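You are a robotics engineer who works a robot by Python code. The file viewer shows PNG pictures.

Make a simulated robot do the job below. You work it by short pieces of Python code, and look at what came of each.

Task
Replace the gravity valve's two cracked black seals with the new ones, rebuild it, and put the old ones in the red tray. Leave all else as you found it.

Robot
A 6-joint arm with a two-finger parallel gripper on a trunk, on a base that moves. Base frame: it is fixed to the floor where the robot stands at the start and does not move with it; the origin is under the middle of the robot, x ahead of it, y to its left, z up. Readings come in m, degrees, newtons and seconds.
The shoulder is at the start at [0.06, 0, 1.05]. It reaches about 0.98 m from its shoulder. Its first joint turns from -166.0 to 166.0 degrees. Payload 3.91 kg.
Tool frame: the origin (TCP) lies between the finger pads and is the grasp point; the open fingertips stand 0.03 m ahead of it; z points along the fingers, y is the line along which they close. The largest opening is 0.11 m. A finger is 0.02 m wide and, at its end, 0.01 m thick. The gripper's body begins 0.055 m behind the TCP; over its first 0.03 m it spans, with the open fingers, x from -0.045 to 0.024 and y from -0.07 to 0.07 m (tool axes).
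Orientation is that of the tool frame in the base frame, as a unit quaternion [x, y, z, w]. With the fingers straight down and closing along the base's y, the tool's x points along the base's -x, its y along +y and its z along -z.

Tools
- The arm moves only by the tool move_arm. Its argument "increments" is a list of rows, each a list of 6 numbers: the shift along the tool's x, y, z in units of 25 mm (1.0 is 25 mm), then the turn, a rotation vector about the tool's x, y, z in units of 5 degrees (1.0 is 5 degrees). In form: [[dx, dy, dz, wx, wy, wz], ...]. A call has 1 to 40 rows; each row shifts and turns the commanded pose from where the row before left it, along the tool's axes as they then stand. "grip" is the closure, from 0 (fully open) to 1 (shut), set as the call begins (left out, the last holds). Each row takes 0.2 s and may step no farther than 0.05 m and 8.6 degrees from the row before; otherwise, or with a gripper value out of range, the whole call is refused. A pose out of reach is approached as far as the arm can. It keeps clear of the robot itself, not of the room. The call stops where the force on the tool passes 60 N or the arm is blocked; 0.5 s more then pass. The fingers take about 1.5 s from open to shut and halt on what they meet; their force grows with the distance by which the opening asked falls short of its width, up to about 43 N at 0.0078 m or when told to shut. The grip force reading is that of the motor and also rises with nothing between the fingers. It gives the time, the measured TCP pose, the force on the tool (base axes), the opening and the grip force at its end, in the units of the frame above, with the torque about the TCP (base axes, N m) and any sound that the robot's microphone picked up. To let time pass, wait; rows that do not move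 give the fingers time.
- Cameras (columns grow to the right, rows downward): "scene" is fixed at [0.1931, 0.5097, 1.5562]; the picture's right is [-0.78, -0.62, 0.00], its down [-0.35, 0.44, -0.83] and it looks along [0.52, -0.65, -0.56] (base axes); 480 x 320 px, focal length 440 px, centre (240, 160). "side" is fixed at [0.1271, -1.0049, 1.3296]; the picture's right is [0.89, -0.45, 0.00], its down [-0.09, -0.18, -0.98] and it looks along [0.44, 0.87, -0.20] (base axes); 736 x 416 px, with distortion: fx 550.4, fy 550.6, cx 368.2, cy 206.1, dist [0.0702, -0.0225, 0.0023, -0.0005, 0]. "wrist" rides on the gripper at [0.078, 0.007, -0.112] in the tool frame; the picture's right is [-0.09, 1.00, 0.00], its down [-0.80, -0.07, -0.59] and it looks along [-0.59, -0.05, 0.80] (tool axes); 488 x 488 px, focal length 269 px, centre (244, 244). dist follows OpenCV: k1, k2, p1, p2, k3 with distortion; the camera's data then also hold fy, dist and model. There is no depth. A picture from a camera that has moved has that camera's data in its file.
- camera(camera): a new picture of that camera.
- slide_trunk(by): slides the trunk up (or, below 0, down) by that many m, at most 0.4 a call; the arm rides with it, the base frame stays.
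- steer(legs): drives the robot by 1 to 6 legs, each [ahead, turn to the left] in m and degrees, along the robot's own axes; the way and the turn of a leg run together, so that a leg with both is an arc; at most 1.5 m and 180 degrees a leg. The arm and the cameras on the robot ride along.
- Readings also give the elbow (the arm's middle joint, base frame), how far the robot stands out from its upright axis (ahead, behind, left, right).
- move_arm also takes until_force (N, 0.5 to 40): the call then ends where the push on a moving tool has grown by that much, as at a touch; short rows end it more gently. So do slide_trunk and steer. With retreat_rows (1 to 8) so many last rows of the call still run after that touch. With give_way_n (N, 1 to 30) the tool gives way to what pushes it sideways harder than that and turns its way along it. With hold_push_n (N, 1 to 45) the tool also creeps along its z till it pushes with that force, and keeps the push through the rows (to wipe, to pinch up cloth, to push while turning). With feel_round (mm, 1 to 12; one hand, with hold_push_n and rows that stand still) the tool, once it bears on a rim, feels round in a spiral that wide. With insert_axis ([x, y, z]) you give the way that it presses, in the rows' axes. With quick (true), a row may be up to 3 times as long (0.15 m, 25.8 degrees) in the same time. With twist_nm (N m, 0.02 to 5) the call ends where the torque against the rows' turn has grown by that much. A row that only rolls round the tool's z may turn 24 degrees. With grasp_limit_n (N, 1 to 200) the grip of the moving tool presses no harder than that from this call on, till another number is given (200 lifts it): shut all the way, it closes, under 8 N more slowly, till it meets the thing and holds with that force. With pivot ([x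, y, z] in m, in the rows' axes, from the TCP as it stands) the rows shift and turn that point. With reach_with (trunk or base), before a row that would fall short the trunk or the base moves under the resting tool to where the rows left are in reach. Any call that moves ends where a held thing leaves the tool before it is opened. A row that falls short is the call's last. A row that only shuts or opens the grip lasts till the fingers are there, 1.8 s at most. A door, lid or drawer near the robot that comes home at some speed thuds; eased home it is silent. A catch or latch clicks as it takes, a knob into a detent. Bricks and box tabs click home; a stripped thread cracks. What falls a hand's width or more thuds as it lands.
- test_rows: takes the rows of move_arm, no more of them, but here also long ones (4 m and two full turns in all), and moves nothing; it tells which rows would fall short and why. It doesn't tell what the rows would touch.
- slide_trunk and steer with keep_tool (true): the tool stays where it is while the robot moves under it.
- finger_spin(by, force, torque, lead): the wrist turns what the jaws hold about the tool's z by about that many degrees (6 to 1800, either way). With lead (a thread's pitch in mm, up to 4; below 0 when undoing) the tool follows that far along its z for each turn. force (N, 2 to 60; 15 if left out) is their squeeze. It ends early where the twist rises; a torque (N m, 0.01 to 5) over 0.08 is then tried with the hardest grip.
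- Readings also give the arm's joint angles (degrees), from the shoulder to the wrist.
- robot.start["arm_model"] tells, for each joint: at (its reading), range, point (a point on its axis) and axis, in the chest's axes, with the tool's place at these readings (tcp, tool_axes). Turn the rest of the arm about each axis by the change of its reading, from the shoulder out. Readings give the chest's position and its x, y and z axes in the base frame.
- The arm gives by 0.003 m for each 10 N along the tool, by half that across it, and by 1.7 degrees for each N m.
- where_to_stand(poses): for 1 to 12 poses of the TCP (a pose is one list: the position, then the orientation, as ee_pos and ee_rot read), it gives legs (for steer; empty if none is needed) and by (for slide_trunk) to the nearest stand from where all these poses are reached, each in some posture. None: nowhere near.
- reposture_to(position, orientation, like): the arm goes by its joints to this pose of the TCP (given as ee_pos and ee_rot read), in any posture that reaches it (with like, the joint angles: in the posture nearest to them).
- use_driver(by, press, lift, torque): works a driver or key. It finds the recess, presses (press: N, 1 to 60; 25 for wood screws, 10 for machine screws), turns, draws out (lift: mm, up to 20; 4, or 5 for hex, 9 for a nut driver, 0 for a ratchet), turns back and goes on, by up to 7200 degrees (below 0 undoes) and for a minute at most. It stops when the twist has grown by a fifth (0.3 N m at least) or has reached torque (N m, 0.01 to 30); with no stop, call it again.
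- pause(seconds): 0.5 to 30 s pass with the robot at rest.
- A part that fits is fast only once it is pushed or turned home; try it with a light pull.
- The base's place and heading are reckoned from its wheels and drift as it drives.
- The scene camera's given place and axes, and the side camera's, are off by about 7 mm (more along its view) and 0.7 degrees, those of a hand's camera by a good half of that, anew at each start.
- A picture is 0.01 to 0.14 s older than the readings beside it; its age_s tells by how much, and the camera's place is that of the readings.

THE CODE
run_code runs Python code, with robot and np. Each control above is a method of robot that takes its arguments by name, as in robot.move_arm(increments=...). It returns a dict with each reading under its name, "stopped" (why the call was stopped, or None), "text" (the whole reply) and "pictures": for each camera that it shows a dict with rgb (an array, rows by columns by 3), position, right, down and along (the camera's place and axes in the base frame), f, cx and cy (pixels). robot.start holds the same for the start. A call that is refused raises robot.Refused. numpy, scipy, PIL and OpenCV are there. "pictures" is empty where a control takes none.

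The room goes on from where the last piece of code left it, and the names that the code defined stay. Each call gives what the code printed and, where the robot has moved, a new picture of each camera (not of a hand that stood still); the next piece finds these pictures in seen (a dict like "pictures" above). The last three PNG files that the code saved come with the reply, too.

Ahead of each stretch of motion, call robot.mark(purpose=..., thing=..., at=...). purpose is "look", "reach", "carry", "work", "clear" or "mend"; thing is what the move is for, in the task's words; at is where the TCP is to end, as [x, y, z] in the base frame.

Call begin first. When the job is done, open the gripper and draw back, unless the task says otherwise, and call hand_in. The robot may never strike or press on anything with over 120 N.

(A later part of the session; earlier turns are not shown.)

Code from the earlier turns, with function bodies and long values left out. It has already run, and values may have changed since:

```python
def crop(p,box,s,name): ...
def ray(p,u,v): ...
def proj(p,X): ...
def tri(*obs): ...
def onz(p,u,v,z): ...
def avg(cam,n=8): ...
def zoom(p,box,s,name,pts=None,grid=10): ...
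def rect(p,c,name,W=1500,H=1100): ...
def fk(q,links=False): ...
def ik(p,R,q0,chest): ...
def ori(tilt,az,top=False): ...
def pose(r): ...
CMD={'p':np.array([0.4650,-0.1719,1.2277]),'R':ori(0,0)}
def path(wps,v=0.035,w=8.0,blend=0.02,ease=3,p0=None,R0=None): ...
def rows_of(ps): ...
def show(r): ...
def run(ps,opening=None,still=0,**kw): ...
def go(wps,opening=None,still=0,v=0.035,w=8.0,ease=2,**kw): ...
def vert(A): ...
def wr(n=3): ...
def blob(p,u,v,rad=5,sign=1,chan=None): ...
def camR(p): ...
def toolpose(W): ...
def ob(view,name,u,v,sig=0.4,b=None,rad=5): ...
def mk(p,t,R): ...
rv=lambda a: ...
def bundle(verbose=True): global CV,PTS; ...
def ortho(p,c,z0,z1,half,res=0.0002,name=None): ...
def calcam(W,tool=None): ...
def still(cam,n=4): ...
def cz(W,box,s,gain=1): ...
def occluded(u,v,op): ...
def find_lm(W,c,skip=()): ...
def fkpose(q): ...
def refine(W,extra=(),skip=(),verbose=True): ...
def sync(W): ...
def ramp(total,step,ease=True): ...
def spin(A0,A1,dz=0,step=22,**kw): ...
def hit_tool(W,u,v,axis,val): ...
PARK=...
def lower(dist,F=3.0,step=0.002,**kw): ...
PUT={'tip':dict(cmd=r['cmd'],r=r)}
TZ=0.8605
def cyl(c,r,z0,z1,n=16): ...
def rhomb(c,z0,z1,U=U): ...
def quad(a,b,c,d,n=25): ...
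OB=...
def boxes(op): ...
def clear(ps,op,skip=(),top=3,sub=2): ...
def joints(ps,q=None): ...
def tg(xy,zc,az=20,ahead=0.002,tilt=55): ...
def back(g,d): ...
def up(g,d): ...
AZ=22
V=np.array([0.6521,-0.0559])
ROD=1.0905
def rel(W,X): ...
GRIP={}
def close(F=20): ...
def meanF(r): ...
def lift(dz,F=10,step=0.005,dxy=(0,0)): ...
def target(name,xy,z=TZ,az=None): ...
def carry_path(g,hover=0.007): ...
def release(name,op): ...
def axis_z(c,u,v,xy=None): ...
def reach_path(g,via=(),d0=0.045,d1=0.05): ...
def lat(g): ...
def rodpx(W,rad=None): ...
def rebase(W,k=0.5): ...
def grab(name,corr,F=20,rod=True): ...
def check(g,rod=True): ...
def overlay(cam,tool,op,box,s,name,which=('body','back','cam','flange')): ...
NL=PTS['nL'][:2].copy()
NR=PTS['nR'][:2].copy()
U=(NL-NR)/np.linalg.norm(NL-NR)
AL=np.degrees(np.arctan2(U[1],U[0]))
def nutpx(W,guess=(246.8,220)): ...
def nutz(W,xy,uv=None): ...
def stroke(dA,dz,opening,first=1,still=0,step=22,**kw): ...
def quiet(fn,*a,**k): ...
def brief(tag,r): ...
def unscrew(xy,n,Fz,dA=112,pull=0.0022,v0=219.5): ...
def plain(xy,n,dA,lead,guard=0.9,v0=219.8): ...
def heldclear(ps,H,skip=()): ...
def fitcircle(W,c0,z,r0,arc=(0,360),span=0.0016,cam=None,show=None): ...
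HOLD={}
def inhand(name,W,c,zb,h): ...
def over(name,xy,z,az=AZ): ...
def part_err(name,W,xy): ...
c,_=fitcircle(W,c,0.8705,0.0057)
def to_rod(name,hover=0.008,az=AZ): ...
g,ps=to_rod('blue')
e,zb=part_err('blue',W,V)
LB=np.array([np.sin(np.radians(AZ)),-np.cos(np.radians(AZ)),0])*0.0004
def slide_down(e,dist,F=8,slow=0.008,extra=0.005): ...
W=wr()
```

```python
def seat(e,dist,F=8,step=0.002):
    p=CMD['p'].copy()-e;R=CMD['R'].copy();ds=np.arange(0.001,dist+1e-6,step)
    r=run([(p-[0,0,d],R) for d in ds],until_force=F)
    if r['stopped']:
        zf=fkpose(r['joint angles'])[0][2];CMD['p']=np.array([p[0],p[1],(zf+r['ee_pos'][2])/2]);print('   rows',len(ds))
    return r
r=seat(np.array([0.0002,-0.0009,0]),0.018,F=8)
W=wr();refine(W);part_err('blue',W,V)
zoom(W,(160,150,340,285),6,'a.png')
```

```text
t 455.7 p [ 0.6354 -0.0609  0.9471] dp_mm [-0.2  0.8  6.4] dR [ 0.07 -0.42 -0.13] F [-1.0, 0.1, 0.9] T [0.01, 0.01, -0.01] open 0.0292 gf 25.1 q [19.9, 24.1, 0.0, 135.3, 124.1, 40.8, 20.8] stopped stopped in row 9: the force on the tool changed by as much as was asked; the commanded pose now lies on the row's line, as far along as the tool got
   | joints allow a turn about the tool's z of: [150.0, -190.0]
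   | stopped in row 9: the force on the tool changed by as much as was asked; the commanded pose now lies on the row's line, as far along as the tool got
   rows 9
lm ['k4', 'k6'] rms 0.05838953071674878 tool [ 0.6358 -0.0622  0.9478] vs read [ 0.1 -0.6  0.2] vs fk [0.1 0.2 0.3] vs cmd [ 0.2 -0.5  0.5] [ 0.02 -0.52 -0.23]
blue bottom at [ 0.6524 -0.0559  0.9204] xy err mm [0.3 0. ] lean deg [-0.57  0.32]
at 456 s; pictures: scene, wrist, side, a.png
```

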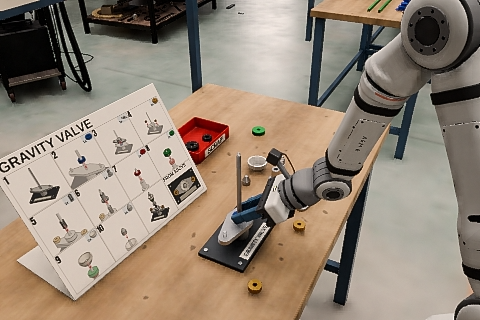

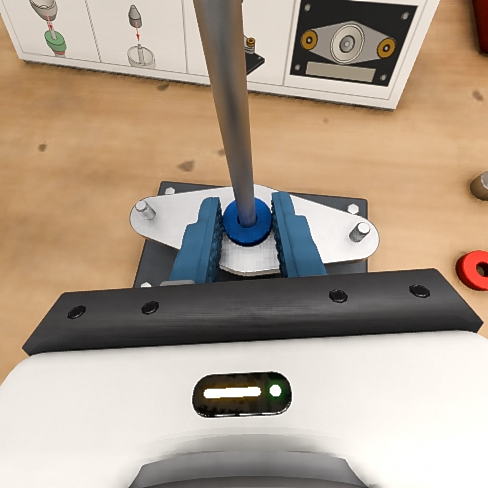

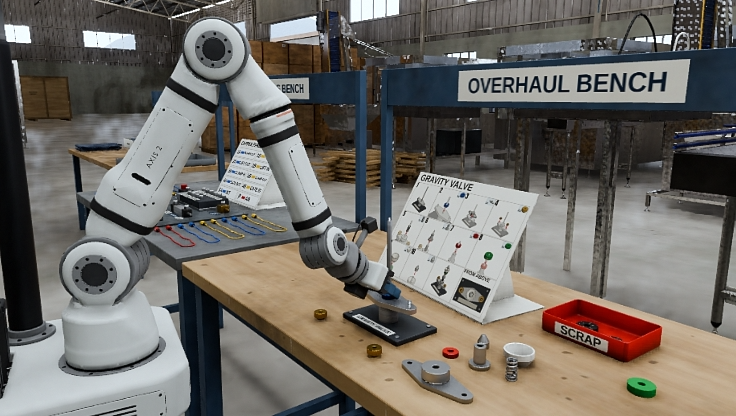

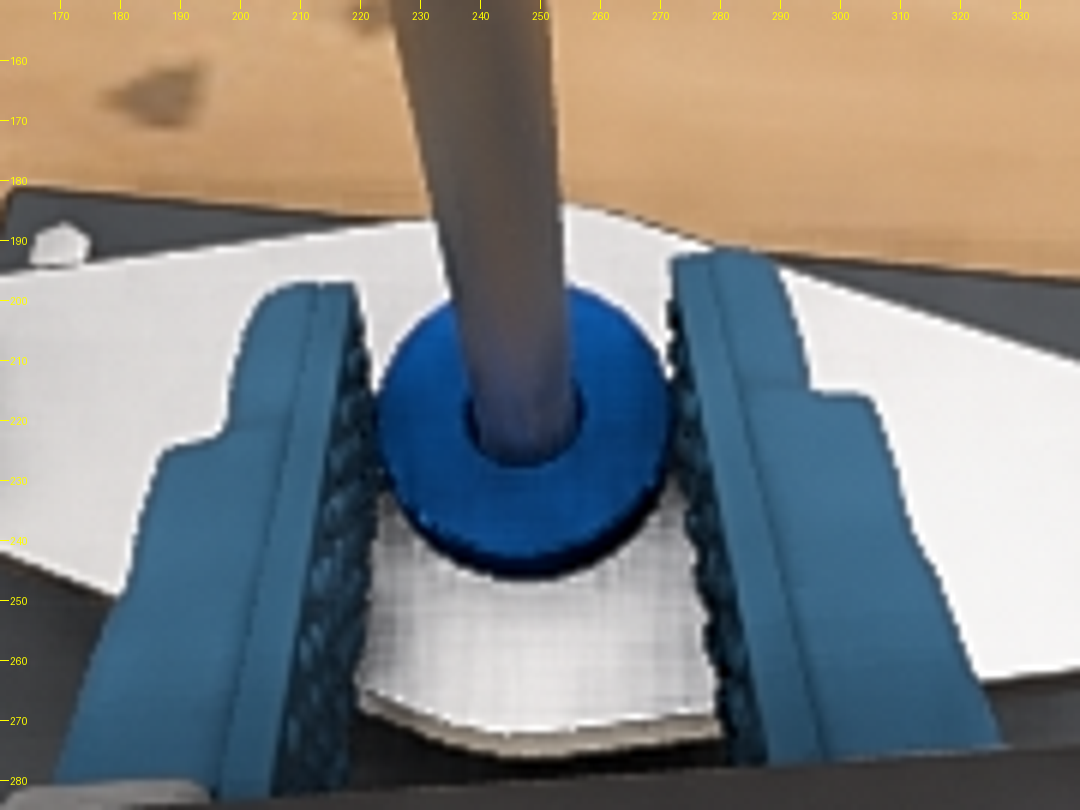

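```python
robot.mark(purpose='clear',thing="new blue seal",at=list(CMD['p']))
r=run([],opening=0.05,still=1);rebase(W,0.5)
OB['blue']=cyl(V,0.015,0.92,0.930)
def regrip_pose(name):
    return PUT[name]['W']['tool'][0].copy(),PUT[name]['cmd'][1].copy()
g=regrip_pose('bonnet')
ps=reach_path((g[0]+[0,0,0.002],g[1]),via=[([0.578,-0.13,0.985],None),([0.555,-0.27,0.96],None)],d0=0.04,d1=0.04);clear(ps,0.066,top=5);joints(ps)
robot.mark(purpose='reach',thing="valve's bonnet",at=list(g[0]))
r=run(ps,opening=0.066)
W=wr();refine(W)
def bonnet_fit(W,c0,ztop,U0=U):
    c,_=fitcircle(W,c0,ztop,0.006)
    zf=ztop-0.0197
    a,_=fitcircle(W,c+U0*0.065,zf,0.0043)
    return c,a
Wp=PUT['bonnet']['W'];c,a=bonnet_fit(Wp,PARK['bonnet'],TZ+0.0275);print('then',c,np.degrees(np.arctan2(*(a-c)[::-1])))
c,a=bonnet_fit(W,c,TZ+0.0275);print('now',c,np.degrees(np.arctan2(*(a-c)[::-1])),AL)
zoom(W,(90,140,410,290),4.5,'a.png',pts=proj(W['cam'],[[*c,TZ+0.0275],[*a,TZ+0.0078]]))
```

```text
t 456.2 p [ 0.6352 -0.0608  0.9472] dp_mm [-0.4  0.9 -0.1] dR [ 0.22  0.13 -0.13] F [0.0, -0.3, -0.6] T [-0.04, 0.02, 0.03] open 0.0496 gf 0.1 q [19.7, 24.0, 0.0, 135.1, 123.3, 40.0, 22.0] stopped None
   | mean force: [-0.12, 0.09, 0.15]
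   | joints allow a turn about the tool's z of: [150.0, -190.0]
clear [('flange', np.float64(3.6), 'ftip1', 0), ('bonnet', np.float64(5.9), 'ftip-1', 13), ('studs', np.float64(12.3), 'fing1', 0), ('table_f', np.float64(14.1), 'ftip1', 13), ('blue', np.float64(17.4), 'ftip1', 0), ('rod', np.float64(27.4), 'ftip1', 1), ('table', np.float64(30.0), 'fing1', 13)] rows 14
q min [ 20.  17.   0. 116.  85.  40.  22.] max [ 52.  39.   0. 138. 123.  51.  34.] end [ 50.  39.   0. 116.  88.  50.  32.] maxstep 7.0 err 0.0
t 459.3 p [ 0.5972 -0.2996  0.9004] dp_mm [1.  0.8 0. ] dR [ 0.22  0.13 -0.13] F [-0.6, -0.5, -0.7] T [0.0, 0.02, -0.03] open 0.066 gf 0.1 q [49.8, 38.6, 0.0, 115.8, 88.0, 50.2, 32.6] stopped None
   | joints allow a turn about the tool's z of: [140.0, -200.0]
lm ['sBR'] rms 0.07933280194505048 tool [ 0.5972 -0.2995  0.9011] vs read [-0.3  0.6  0.3] vs fk [-0.6  0.2  0.4] vs cmd [1.  0.9 0.7] [ 0.23  0.15 -0.1 ]
circle [ 0.6107 -0.2944] r mm 6.19 med res 0.07
circle [ 0.599  -0.2302] r mm 4.38 med res 0.07
then [ 0.6107 -0.2944] 100.32186208014441
circle [ 0.6102 -0.2952] r mm 6.15 med res 0.06
circle [ 0.5986 -0.2313] r mm 4.33 med res 0.14
now [ 0.6102 -0.2952] 100.29391909450791 100.76665791455927
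at 459 s; pictures: scene, wrist, side, a.png
```

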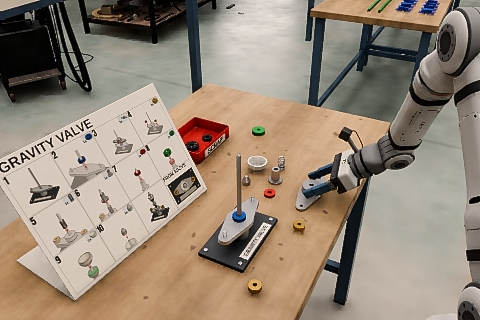

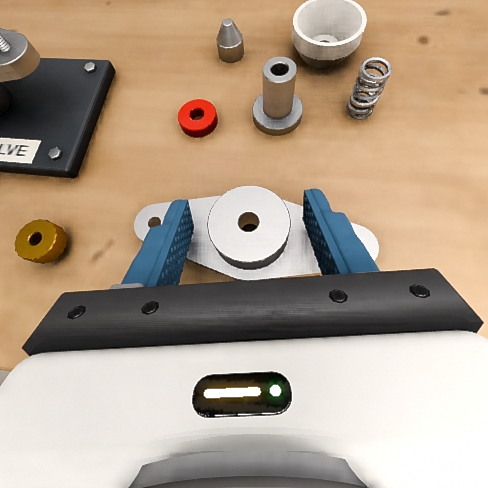

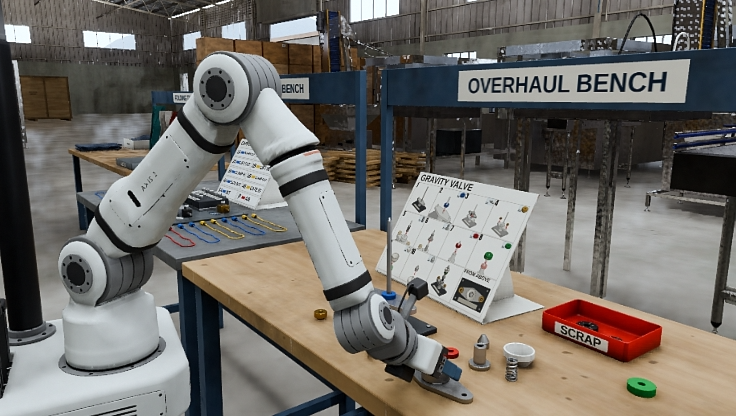

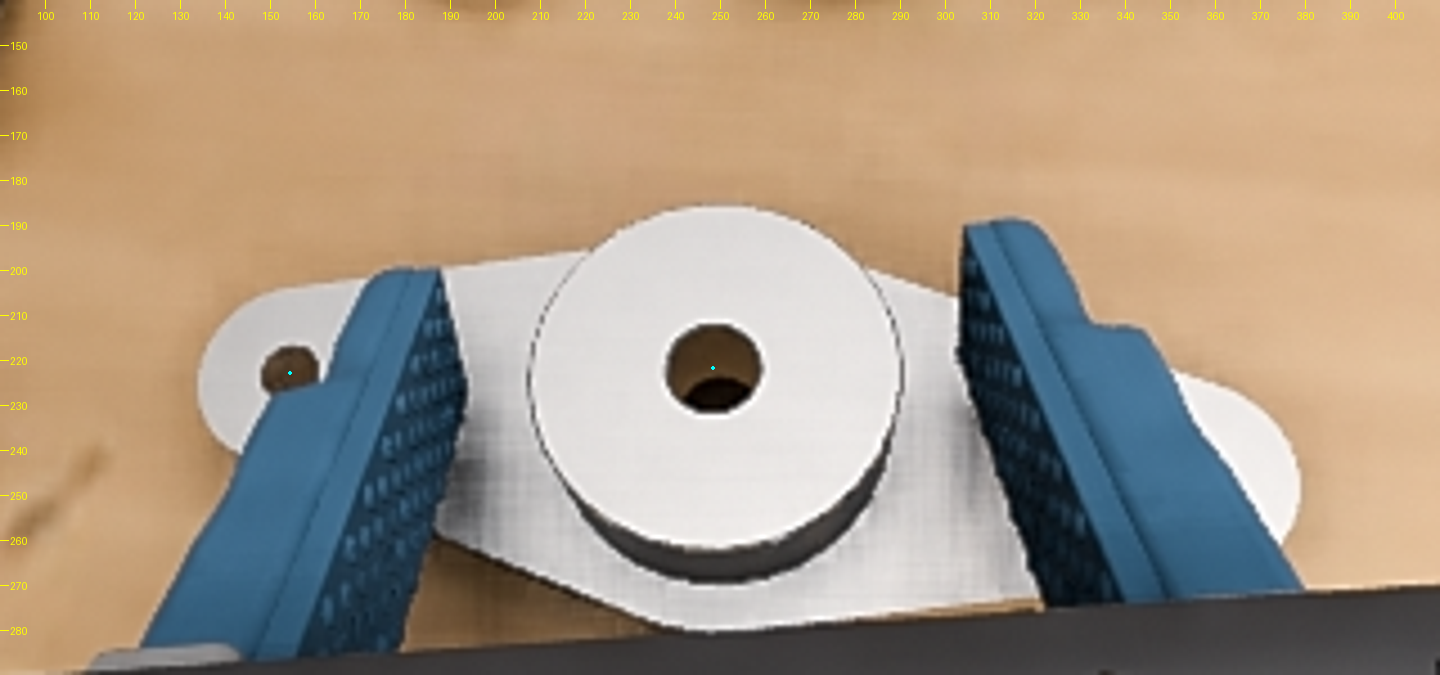

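```python
cthen=np.array([0.6107,-0.2944])
corr=g[0]+[*(c-cthen),0]-W['tool'][0];print(corr*1000);rebase(W,0.5)
r=run([(CMD['p']+corr*0.9,CMD['R'])],opening=0,still=5,grasp_limit_n=200)
W=wr();refine(W)
c,a=bonnet_fit(W,c,TZ+0.0275);b,_=fitcircle(W,c-U*0.065,TZ+0.0078,0.0043);yaw=np.degrees(np.arctan2(*(a-b)[::-1]));print('yaw',yaw,(a+b)/2-c)
inhand('bonnet',W,(c+(a+b)/2)/2,TZ,0.0275);HOLD['bonnet']['u']=W['tool'][1].T@np.array([*(a-b),0])/np.linalg.norm(a-b)
HB=(OB.pop('bonnet')-W['tool'][0])@W['tool'][1]
u=CMD['R']@HOLD['bonnet']['u'];azb=AZ+AL-np.degrees(np.arctan2(u[1],u[0]));print('az',azb)
g=over('bonnet',V,ROD+0.010,azb);p=CMD['p'].copy()
ps=path([(p+[0,0,0.055],None,0.02),(g[0]+[-0.045,-0.12,0.0],g[1]),(g[0]+[-0.018,-0.025,0.012],g[1],0.03),(g[0],g[1],0.012)],v=0.036,ease=3)
clear(ps,0.046);heldclear(ps,HB);joints(ps)
robot.mark(purpose='carry',thing="valve's bonnet",at=list(over('bonnet',V,0.920)[0]))
r=run(ps)
W=wr();refine(W);e,zb=part_err('bonnet',W,V)
u=W['tool'][1]@HOLD['bonnet']['u'];print('yaw',np.degrees(np.arctan2(u[1],u[0])),AL)
zoom(W,(90,140,410,290),4.5,'a.png',pts=proj(W['cam'],[PTS['rod'],PTS['stL'],W['tool'][0]+W['tool'][1]@(HOLD['bonnet']['b']+0.0275*HOLD['bonnet']['ax'])]))
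```

```text
[-1.5433 -1.6491 -2.7183]
t 460.6 p [ 0.5945 -0.3007  0.8973] dp_mm [-0.8  0.7 -1. ] dR [ 0.12  0.11 -0.18] F [0.1, -0.2, 1.4] T [0.01, -0.05, -0.01] open 0.047 gf 42.2 q [50.1, 39.0, 0.0, 115.8, 88.0, 50.3, 32.0] stopped None
   | mean force: [-0.12, -0.07, 0.44]
   | joints allow a turn about the tool's z of: [140.0, -200.0]
lm [] rms None tool [ 0.5949 -0.3012  0.898 ] vs read [0. 0. 0.] vs fk [-0.8 -0.1  0.8] vs cmd [-0.5  0.3 -0.2] [ 0.14  0.1  -0.12]
circle [ 0.6098 -0.2952] r mm 6.13 med res 0.1
circle [ 0.5982 -0.2314] r mm 4.34 med res 0.08
circle [ 0.6213 -0.3589] r mm 4.31 med res 0.07
yaw 100.2825755008864 [-0.0001  0.0001]
bonnet bottom in tool [-0.0209  0.0001  0.0351]
az 22.367229966895934
clear [('table_f', np.float64(13.9), 'ftip1', 0), ('rod', np.float64(27.9), 'ftip-1', 16), ('table', np.float64(29.7), 'fing1', 0), ('sleeve', np.float64(70.8), 'ftip1', 0), ('red', np.float64(74.8), 'ftip-1', 0)] rows 18
held [('rod', (np.float64(9.8), 17)), ('nR', (np.float64(46.0), 0)), ('sleeve', (np.float64(55.1), 0)), ('red', (np.float64(58.3), 0))]
q min [ 20.   0.   0. 116.  72.  34.  32.] max [ 50.  38.   0. 125.  88.  51.  77.] end [ 20.   1.   0. 125.  78.  34.  76.] maxstep 6.0 err 0.0
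t 464.7 p [ 0.6359 -0.0609  1.134 ] dp_mm [-1.3  1.  -4. ] dR [-0.1  -0.09 -0.04] F [0.1, 0.7, -5.6] T [-0.05, 0.07, 0.0] open 0.047 gf 43.1 q [20.0, 1.4, 0.0, 125.8, 79.0, 33.6, 74.9] stopped None
   | joints allow a turn about the tool's z of: [90.0, -240.0]
lm ['k4', 'k5', 'k6', 'k7'] rms 0.10010356745617578 tool [ 0.6357 -0.063   1.1351] vs read [-0.5 -1.1  0.2] vs fk [ 0.2 -0.2  0.5] vs cmd [-1.5 -1.  -3. ] [-0.13 -0.09 -0.16]
bonnet bottom at [ 0.6507 -0.0571  1.0975] xy err mm [-1.4 -1.2] lean deg [-0.19  0.27]
yaw 100.60565243340028 100.76665791455927
at 465 s; pictures: scene, wrist, side, a.png
```

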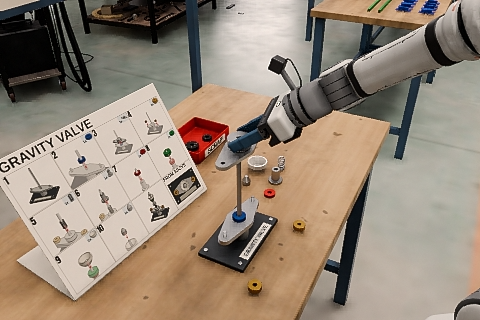

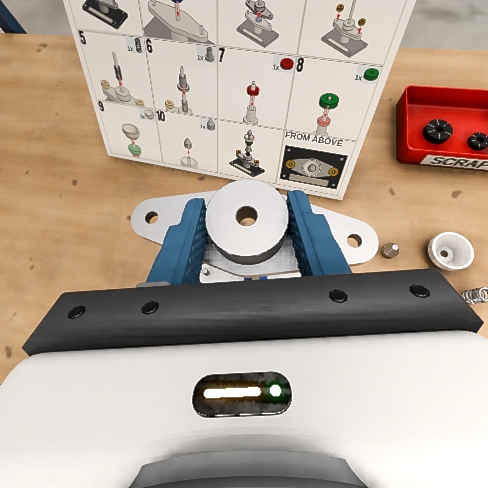

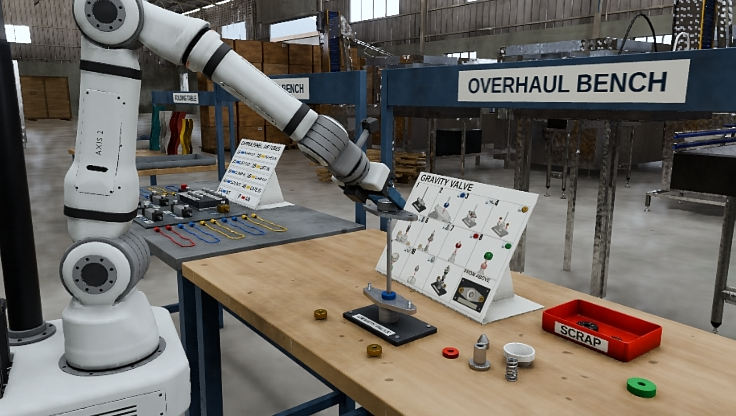

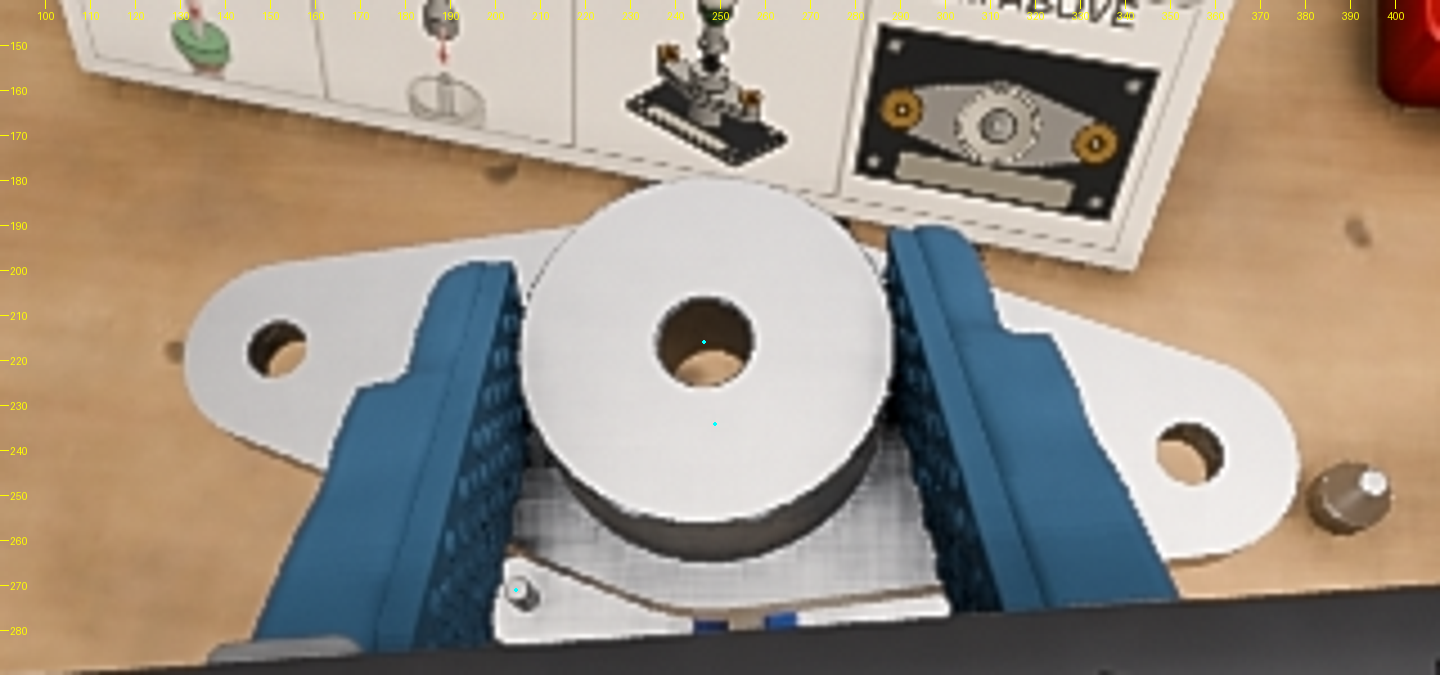

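```python
rebase(W,1.0)
r=slide_down(e*0.8-LB*0.5,zb-0.941,F=13,slow=0.0,extra=0.0)
W=wr();refine(W);e,zb=part_err('bonnet',W,V)
u=W['tool'][1]@HOLD['bonnet']['u'];print('yaw',np.degrees(np.arctan2(u[1],u[0])),AL)
zoom(W,(110,170,390,280),5,'a.png',pts=proj(W['cam'],[PTS['stL'],PTS['stR'],[*NL,zb+0.0078],[*NR,zb+0.0078],[*V,zb+0.0275]]))
```

```text
t 471.7 p [ 0.6364 -0.0618  0.9811] dp_mm [-0.5  0.4  2.6] dR [-0.05 -0.08 -0.14] F [1.3, 0.6, -5.6] T [-0.03, 0.04, -0.02] open 0.0463 gf 40.9 q [19.9, 19.1, 0.0, 134.3, 116.9, 37.5, 29.4] stopped None
   | joints allow a turn about the tool's z of: [140.0, -200.0]
lm ['k4', 'k6'] rms 0.0470677346865622 tool [ 0.6372 -0.0624  0.9814] vs read [0.4 0.2 0.1] vs fk [ 0.4 -0.   0.2] vs cmd [ 0.3 -0.2  2.9] [-0.08 -0.1  -0.16]
bonnet bottom at [ 0.6523 -0.0565  0.9439] xy err mm [ 0.2 -0.6] lean deg [-0.21  0.22]
yaw 100.60683607880128 100.76665791455927
at 472 s; pictures: scene, wrist, side, a.png
```

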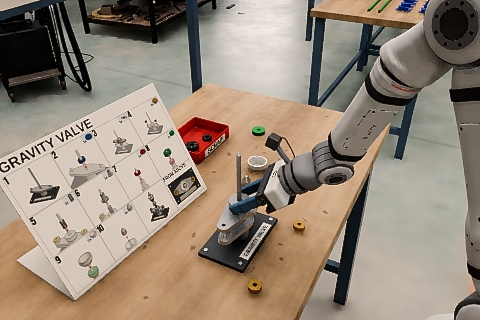

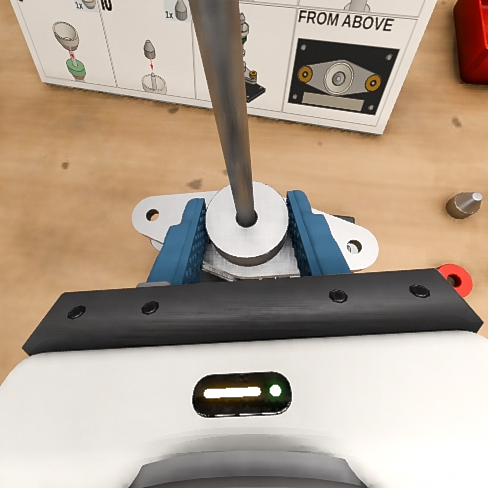

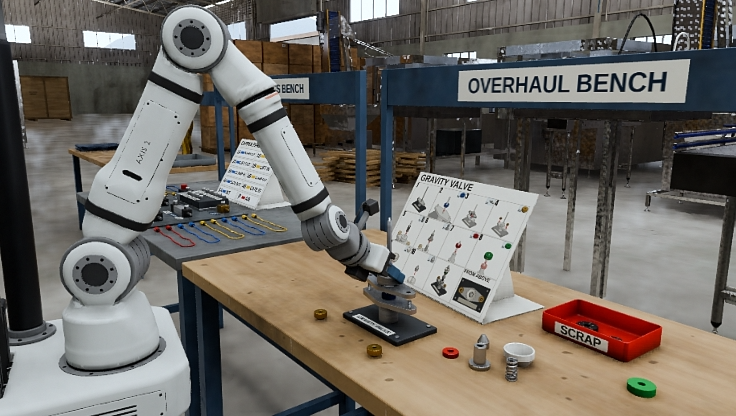

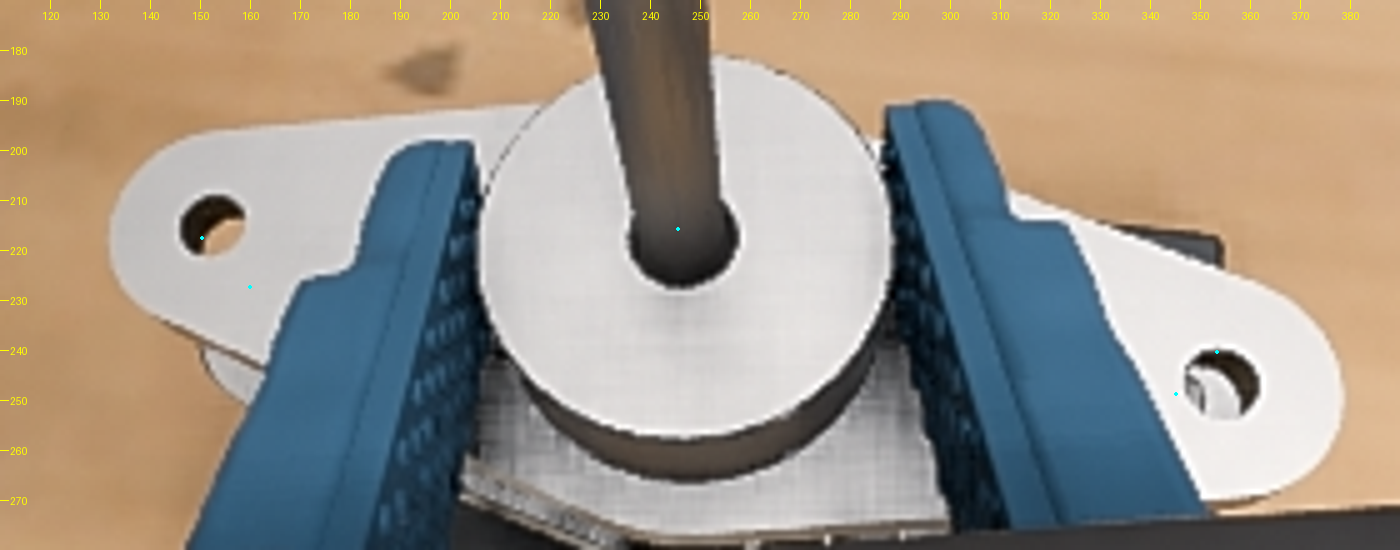

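```python
def bonnet_now(W,zb):
    zf=zb+0.0078
    out=[]
    for uv in BUV:
        out.append(fitcircle(W,onz(W['cam'],*uv,zf),zf,0.0043,span=0.0012)[0])
    a,b=out;yaw=np.degrees(np.arctan2(*(a-b)[::-1]));print('yaw',yaw,'want',AL,'span',np.linalg.norm(a-b),'errL',(a-NL)*1000,'errR',(b-NR)*1000)
    return a,b,yaw
BUV=[(152.5,215),(354.3,246.7)]
a,b,yaw=bonnet_now(W,zb)
# the same measure on the picture taken when it still sat on its studs
Wb=GRIP['bonnet']['Wup'];Wq=dict(Wb);Wq['cam']=GRIP['bonnet']['W']['cam'];BUV0=BUV;BUV=[(151,218.3),(354.5,240.7)];bonnet_now(Wq,0.920);BUV=BUV0
```

```text
circle [0.6421 0.0072] r mm 4.37 med res 0.05
circle [ 0.6604 -0.1209] r mm 4.41 med res 0.09
yaw 98.11227043865426 want 100.76665791455927 span 0.1294397751394591 errL [ 2.11   -0.6569] errR [-3.8619 -1.3408]
circle [0.6403 0.0076] r mm 4.44 med res 0.11
circle [ 0.6641 -0.1201] r mm 4.42 med res 0.06
yaw 100.53250146818492 want 100.76665791455927 span 0.12984670736807202 errL [ 0.348  -0.3072] errR [-0.1544 -0.5056]
at 472 s; pictures: none, as the robot has not moved
```

```python
rebase(W,1.0)
cb=np.array([*(a+b)/2,0]);want=np.array([*V,0])+[0.0001,-0.0003,0];dy=np.radians(100.6-yaw)
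p0,R0=CMD['p'].copy(),CMD['R'].copy()
def pz(f,d):
    Rz=rv([0,0,dy*f]);return (cb+(want-cb)*f+Rz@(p0-cb)-[0,0,d],Rz@R0)
ps=[pz(0.4,0.001),pz(0.8,0.002),pz(1,0.003)]+[pz(1,d) for d in np.arange(0.005,zb-0.920+0.008,0.002)]
r=run(ps,until_force=14)
if r['stopped']: CMD['p'][2]=(fkpose(r['joint angles'])[0][2]+r['ee_pos'][2])/2
W=wr();refine(W);e,zb2=part_err('bonnet',W,V)
zoom(W,(110,170,390,280),5,'a.png',pts=proj(W['cam'],[PTS['stL'],PTS['stR']]))
ortho(still('side'),NR,0.89,0.96,0.03,res=0.00008,name='b.png')
```

```text
t 475.8 p [ 0.639  -0.0625  0.9567] dp_mm [ 0.5 -0.1  6.3] dR [ 0.1  -0.37  0.31] F [-1.7, 0.1, -2.9] T [-0.02, 0.01, 0.03] open 0.0463 gf 40.7 q [20.7, 23.3, 0.0, 133.5, 116.5, 40.7, 25.7] stopped stopped in row 17: the force on the tool changed by as much as was asked; the commanded pose now lies on the row's line, as far along as the tool got
   | joints allow a turn about the tool's z of: [140.0, -190.0]
   | stopped in row 17: the force on the tool changed by as much as was asked; the commanded pose now lies on the row's line, as far along as the tool got
lm ['k4'] rms 0.0302312036820966 tool [ 0.6391 -0.0624  0.9577] vs read [0.1 0.1 0.1] vs fk [ 0.1 -0.8  0.2] vs cmd [ 0.6 -0.   0.6] [ 0.14 -0.42  0.25]
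bonnet bottom at [ 0.654  -0.0556  0.9203] xy err mm [1.9 0.3] lean deg [-0.53 -0.02]
at 476 s; pictures: scene, wrist, side, a.png, b.png
```

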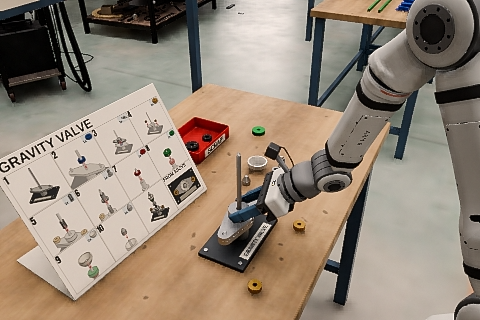

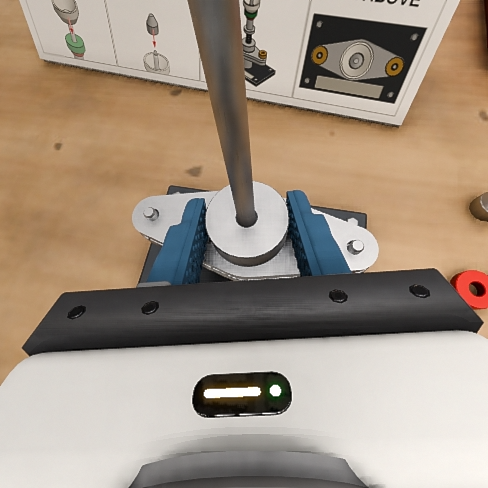

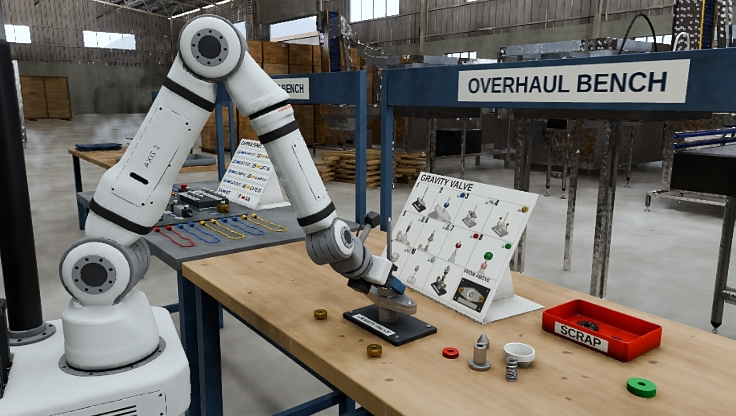

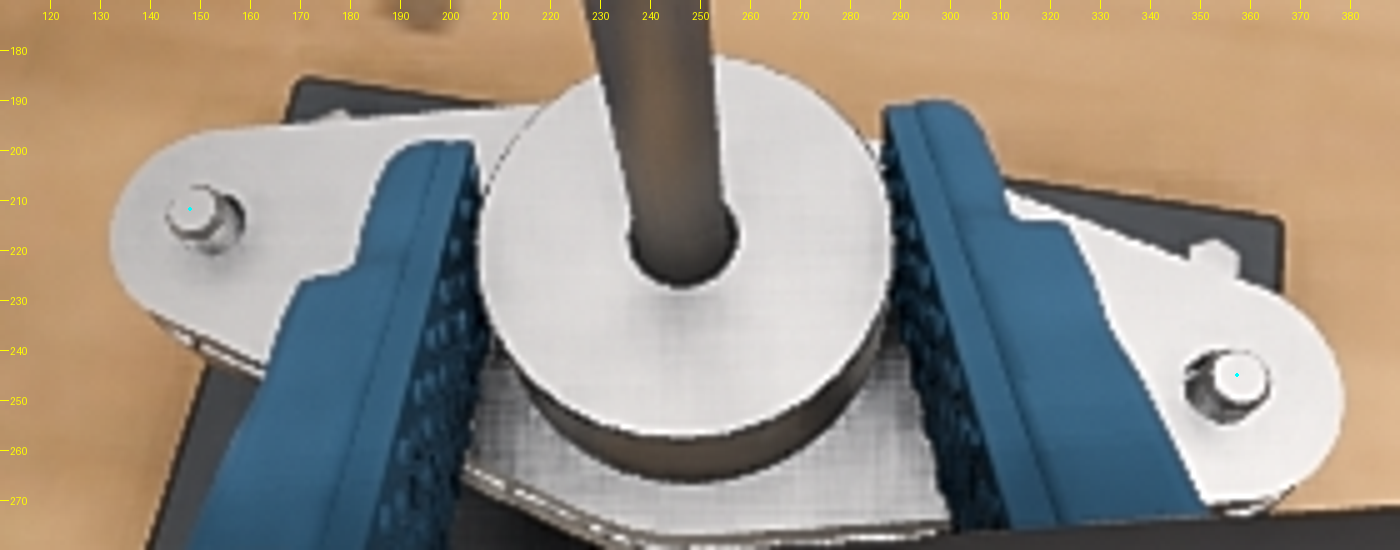

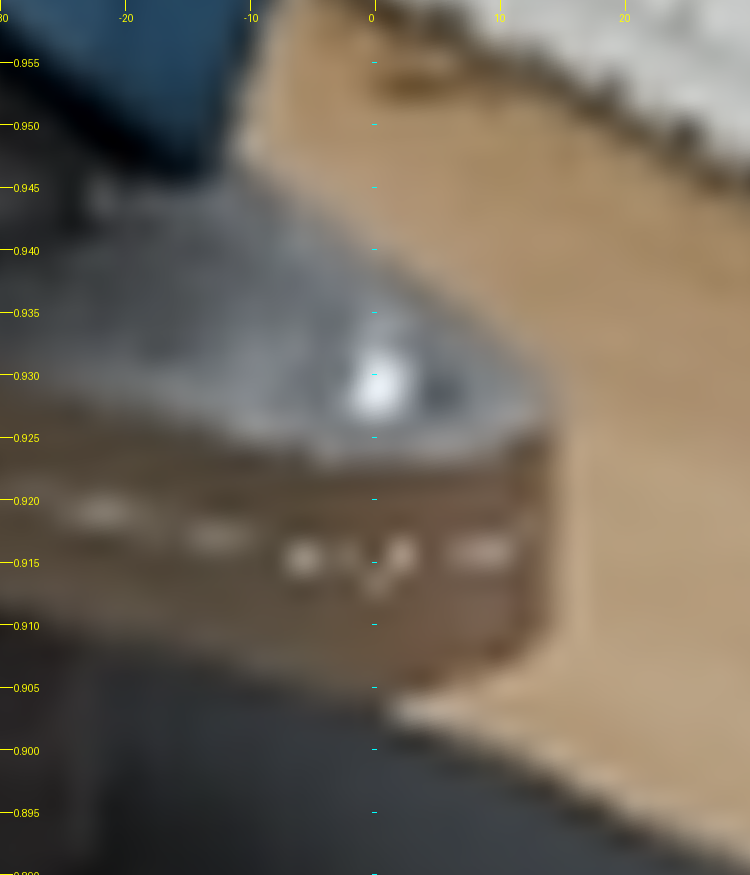

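```python
robot.mark(purpose='clear',thing="valve's bonnet",at=list(CMD['p']))
r=run([],opening=0.062,still=1);rebase(W,0.5);Wr=wr();refine(Wr)
del OB['blue'];OB['bonnet']=np.vstack([rhomb(V,0.92,0.928),cyl(V,0.023,0.928,0.9475)])
NH=0.0162
Wp=PUT['nR']['W'];cN=onz(Wp['cam'],*nutpx(Wp),TZ+NH)[:2];print(cN)
g=(np.array([*cN,TZ+NH+0.0178]),vert(205));cur=(CMD['p'].copy(),CMD['R'].copy());b=back(cur,0.055)
wps=[(b[0]+[0,0,0.006],b[1],0.02),([0.565,-0.125,1.0],ori(30,60,True)),([0.555,-0.16,0.975],ori(4,130,True)),(g[0]+[0,0,0.04],vert(198)),(g[0]+[0,0,0.003],g[1],0.016)]
ps=path(wps,v=0.042,ease=3);clear(ps,0.058,top=4);joints(ps)
robot.mark(purpose='reach',thing="right brass nut",at=list(g[0]))
r=run(ps,opening=0.058)
W=wr();refine(W);cN=onz(W['cam'],*nutpx(W,proj(W['cam'],[*cN,TZ+NH])[0]),TZ+NH)[:2];print(cN)
zoom(W,(180,150,320,270),6,'a.png',pts=proj(W['cam'],[[*cN,TZ+NH]]))
ortho(still('scene'),V,0.88,0.99,0.06,res=0.00012,name='b.png')
```

```text
t 476.4 p [ 0.6402 -0.0615  0.9571] dp_mm [ 1.7  0.9 -0. ] dR [-0.25  0.03 -0.23] F [-0.2, 0.3, 0.5] T [0.04, -0.01, 0.01] open 0.0622 gf 0.0 q [20.3, 23.3, 0.0, 133.4, 117.2, 40.0, 25.6] stopped None
   | mean force: [-0.65, -0.16, -0.82]
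   | joints allow a turn about the tool's z of: [140.0, -190.0]
lm ['k4'] rms 0.05016330886748588 tool [ 0.6403 -0.0608  0.9568] vs read [0.1 0.2 0.3] vs fk [-0.   0.3  0. ] vs cmd [ 1.6  1.6 -0.6] [-0.15 -0.02 -0.26]
[ 0.5629 -0.1637]
clear [('bonnet', np.float64(4.9), 'ftip-1', 0), ('table_f', np.float64(7.0), 'ftip1', 31), ('flange', np.float64(13.4), 'ftip-1', 0), ('nR', np.float64(14.7), 'ftip-1', 29), ('studs', np.float64(18.0), 'fing1', 0), ('rod', np.float64(23.7), 'ftip-1', 0)] rows 32
q min [ 21.  15.   0. 114.  -0.  34. -46.] max [ 30.  27.   0. 136. 116.  53.  60.] end [ 21.  27.   0. 119.   0.  34. -46.] maxstep 13.0 err 0.0
t 483.2 p [ 0.5638 -0.1612  0.8988] dp_mm [0.9 2.5 1.3] dR [ 0.17  0.27 -0.18] F [0.6, -0.4, 0.2] T [0.0, -0.02, -0.02] open 0.0583 gf 0.1 q [20.8, 27.3, 0.0, 118.5, 0.3, 34.4, -45.9] stopped None
   | joints allow a turn about the tool's z of: [220.0, -120.0]
lm ['k1'] rms 0.07668674660261447 tool [ 0.5643 -0.1611  0.898 ] vs read [1.5 0.1 0.3] vs fk [-0.6  0.5  0. ] vs cmd [1.3 2.6 0.5] [ 0.21  0.24 -0.23]
[ 0.5626 -0.1632]
at 483 s; pictures: scene, wrist, side, a.png, b.png
```

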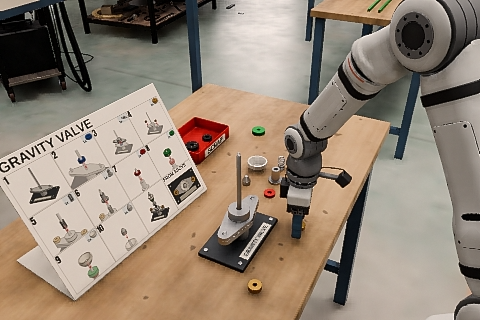

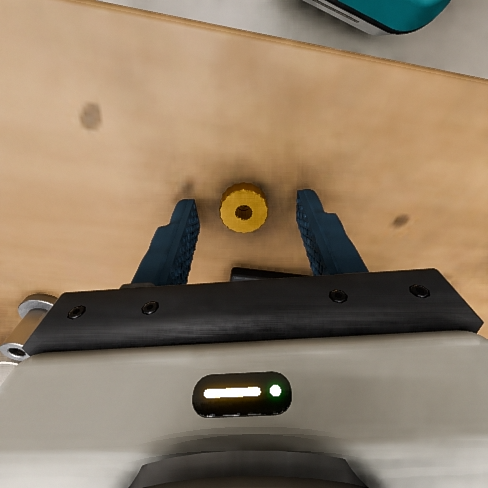

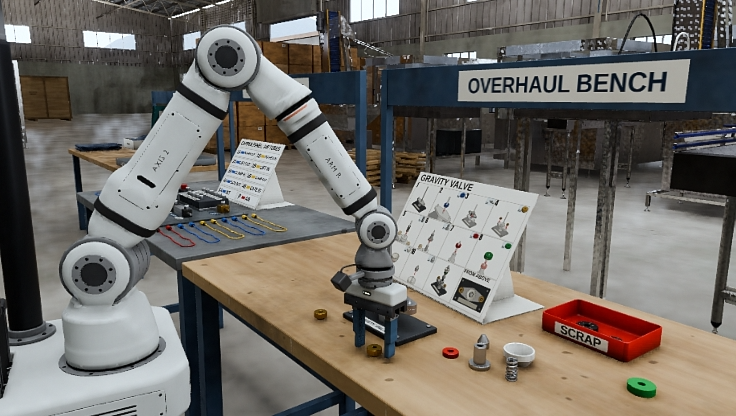

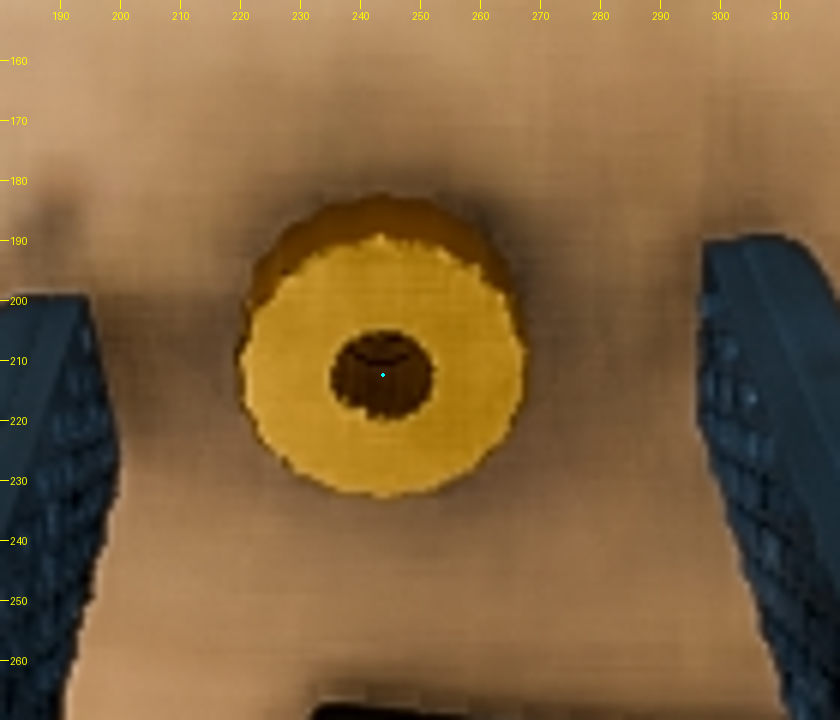

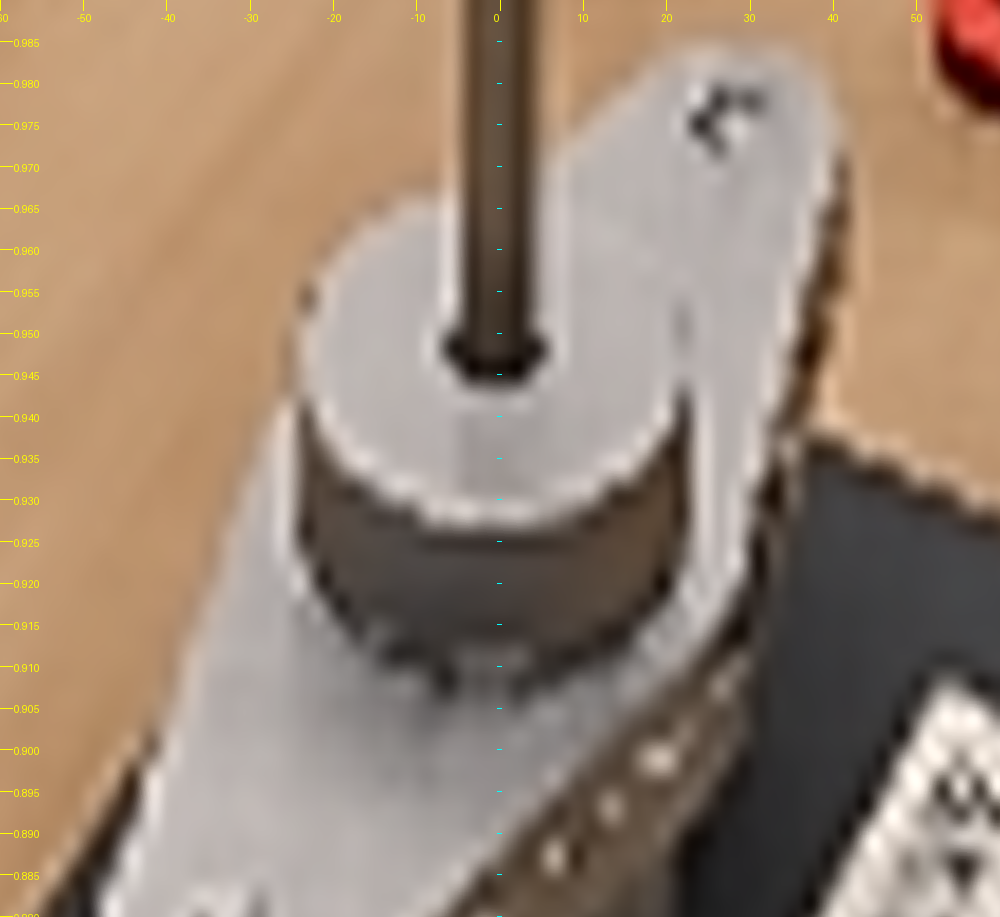

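```python
rebase(W,1.0);g=(np.array([*cN,TZ+NH+0.0178]),vert(205))
r=run([((CMD['p']+g[0])/2,g[1]),g],opening=0.037)
W=wr();refine(W);uv=nutpx(W);print(uv,onz(W['cam'],*uv,TZ+NH)-W['tool'][0])
```

```text
t 484.0 p [ 0.5606 -0.1654  0.8934] dp_mm [-2.  -2.2 -1.1] dR [ 0.17  0.27 -0.18] F [-0.3, 0.8, 0.0] T [0.01, -0.03, 0.01] open 0.0373 gf 0.0 q [21.3, 27.7, 0.0, 118.9, 0.3, 33.7, -46.4] stopped None
   | joints allow a turn about the tool's z of: [220.0, -120.0]
lm ['k1', 'k3'] rms 0.06303571016397894 tool [ 0.5615 -0.1644  0.8942] vs read [0.7 0.4 0.8] vs fk [-0.   0.1  1. ] vs cmd [-1.1 -1.3 -0.3] [ 0.24  0.24 -0.22]
(np.float64(246.94297060521123), np.float64(221.50182182871777)) [ 0.0013  0.0007 -0.0175]
at 484 s; pictures: scene, wrist, side
```

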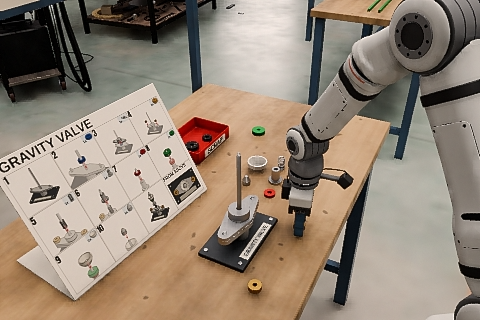

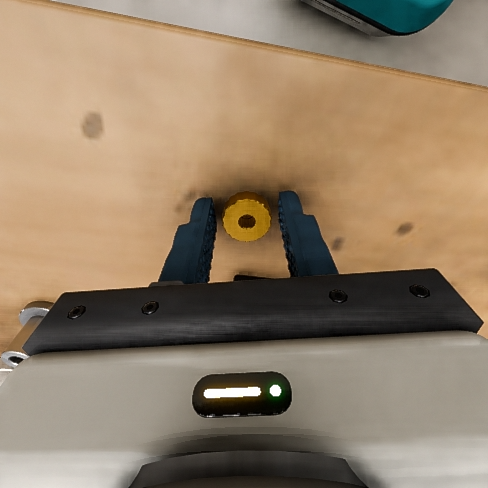

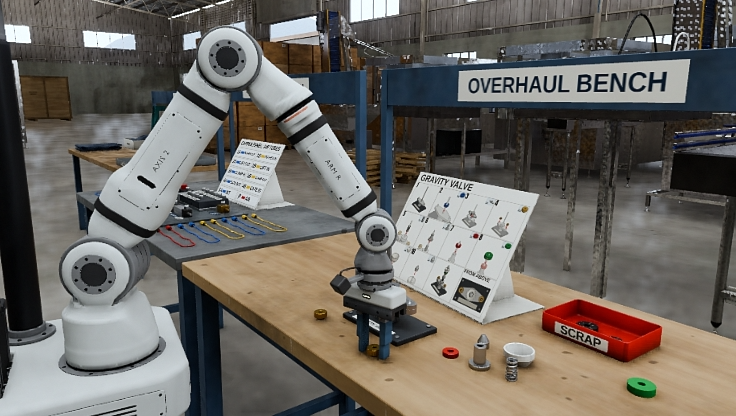

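```python
r=run([(CMD['p']+[0.0009,0.0005,0],CMD['R'])],opening=0.0205,still=3)
W=wr();refine(W);uv=nutpx(W);c=onz(W['cam'],*uv,TZ+NH);print(uv,c-W['tool'][0]);inhand('nR',W,c[:2],TZ,NH)
del OB['nR']
def over_v(name,xy,z,A):
    R=vert(A);return np.array([*xy,z])-R@HOLD[name]['b'],R
ST=0.9343
g=over_v('nR',NR,ST+0.007,333);p=CMD['p'].copy();xh=g[1][:,0]
ps=path([(p+[0,0,0.04],vert(215),0.02),([0.60,-0.175,0.98],vert(262)),([0.664,-0.15,0.992],vert(318)),(g[0]+xh*0.006+[0,-0.003,0.008],g[1]),(g[0],g[1],0.006)],v=0.04,ease=3)
clear(ps,0.027,top=3);joints(ps)
robot.mark(purpose='carry',thing="right brass nut",at=[*NR,0.967])
r=run(ps)
W=wr();refine(W);e,zb=part_err('nR',W,NR);print(nutpx(W))
zoom(W,(180,150,320,270),6,'a.png',pts=proj(W['cam'],[PTS['stR']]))
```

```text
t 484.9 p [ 0.5622 -0.1652  0.8937] dp_mm [-1.3 -2.5 -0.8] dR [ 0.17  0.27 -0.18] F [-0.3, 0.2, 0.3] T [0.0, 0.04, 0.01] open 0.0264 gf 29.7 q [21.1, 27.8, 0.0, 118.8, 0.2, 33.7, -46.2] stopped None
   | mean force: [-0.11, -0.3, 0.09]
   | joints allow a turn about the tool's z of: [220.0, -120.0]
lm ['k1', 'k2'] rms 0.13594834054261487 tool [ 0.5625 -0.1637  0.8942] vs read [0.8 1.2 0.4] vs fk [-0.1 -0.2  1.4] vs cmd [-1.1 -1.  -0.3] [ 0.2   0.25 -0.17]
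(np.float64(247.15202890487944), np.float64(221.5911617574527)) [ 0.0012  0.0009 -0.0175]
nR bottom in tool [-0.0016  0.0001  0.0337]
clear [('table_f', np.float64(5.8), 'ftip1', 0), ('rod', np.float64(11.1), 'flange', 21), ('studs', np.float64(14.1), 'ftip1', 21), ('bonnet', np.float64(17.0), 'ftip1', 21), ('flange', np.float64(25.5), 'ftip1', 21)] rows 22
q min [  13.   23.    0.   98.    0.   34. -166.] max [ 21.  29.   0. 119.   0.  54. -47.] end [  13.   29.    0.   99.    0.   51. -166.] maxstep 8.0 err 0.0
t 489.6 p [ 0.6665 -0.1212  0.9735] dp_mm [ 0.8 -1.  -1.5] dR [-0.06  0.25  0.07] F [0.3, 0.2, -0.4] T [-0.01, -0.01, -0.01] open 0.0264 gf 29.4 q [12.9, 29.4, 0.0, 99.1, -0.1, 51.6, -165.9] stopped None
   | joints allow a turn about the tool's z of: [330.0, 0.0]
lm ['sBL', 'sBR', 'k3'] rms 0.10377636687895166 tool [ 0.667  -0.1219  0.9745] vs read [0.7 0.4 0.5] vs fk [ 0.  -0.2  0.6] vs cmd [ 1.3 -1.7 -0.5] [-0.05  0.21  0.07]
nR bottom at [ 0.6654 -0.1213  0.9408] xy err mm [ 1.2 -1.7] lean deg [ 0.21 -0.27]
(np.float64(247.04712871786896), np.float64(221.52603311296087))
at 490 s; pictures: scene, wrist, side, a.png
```

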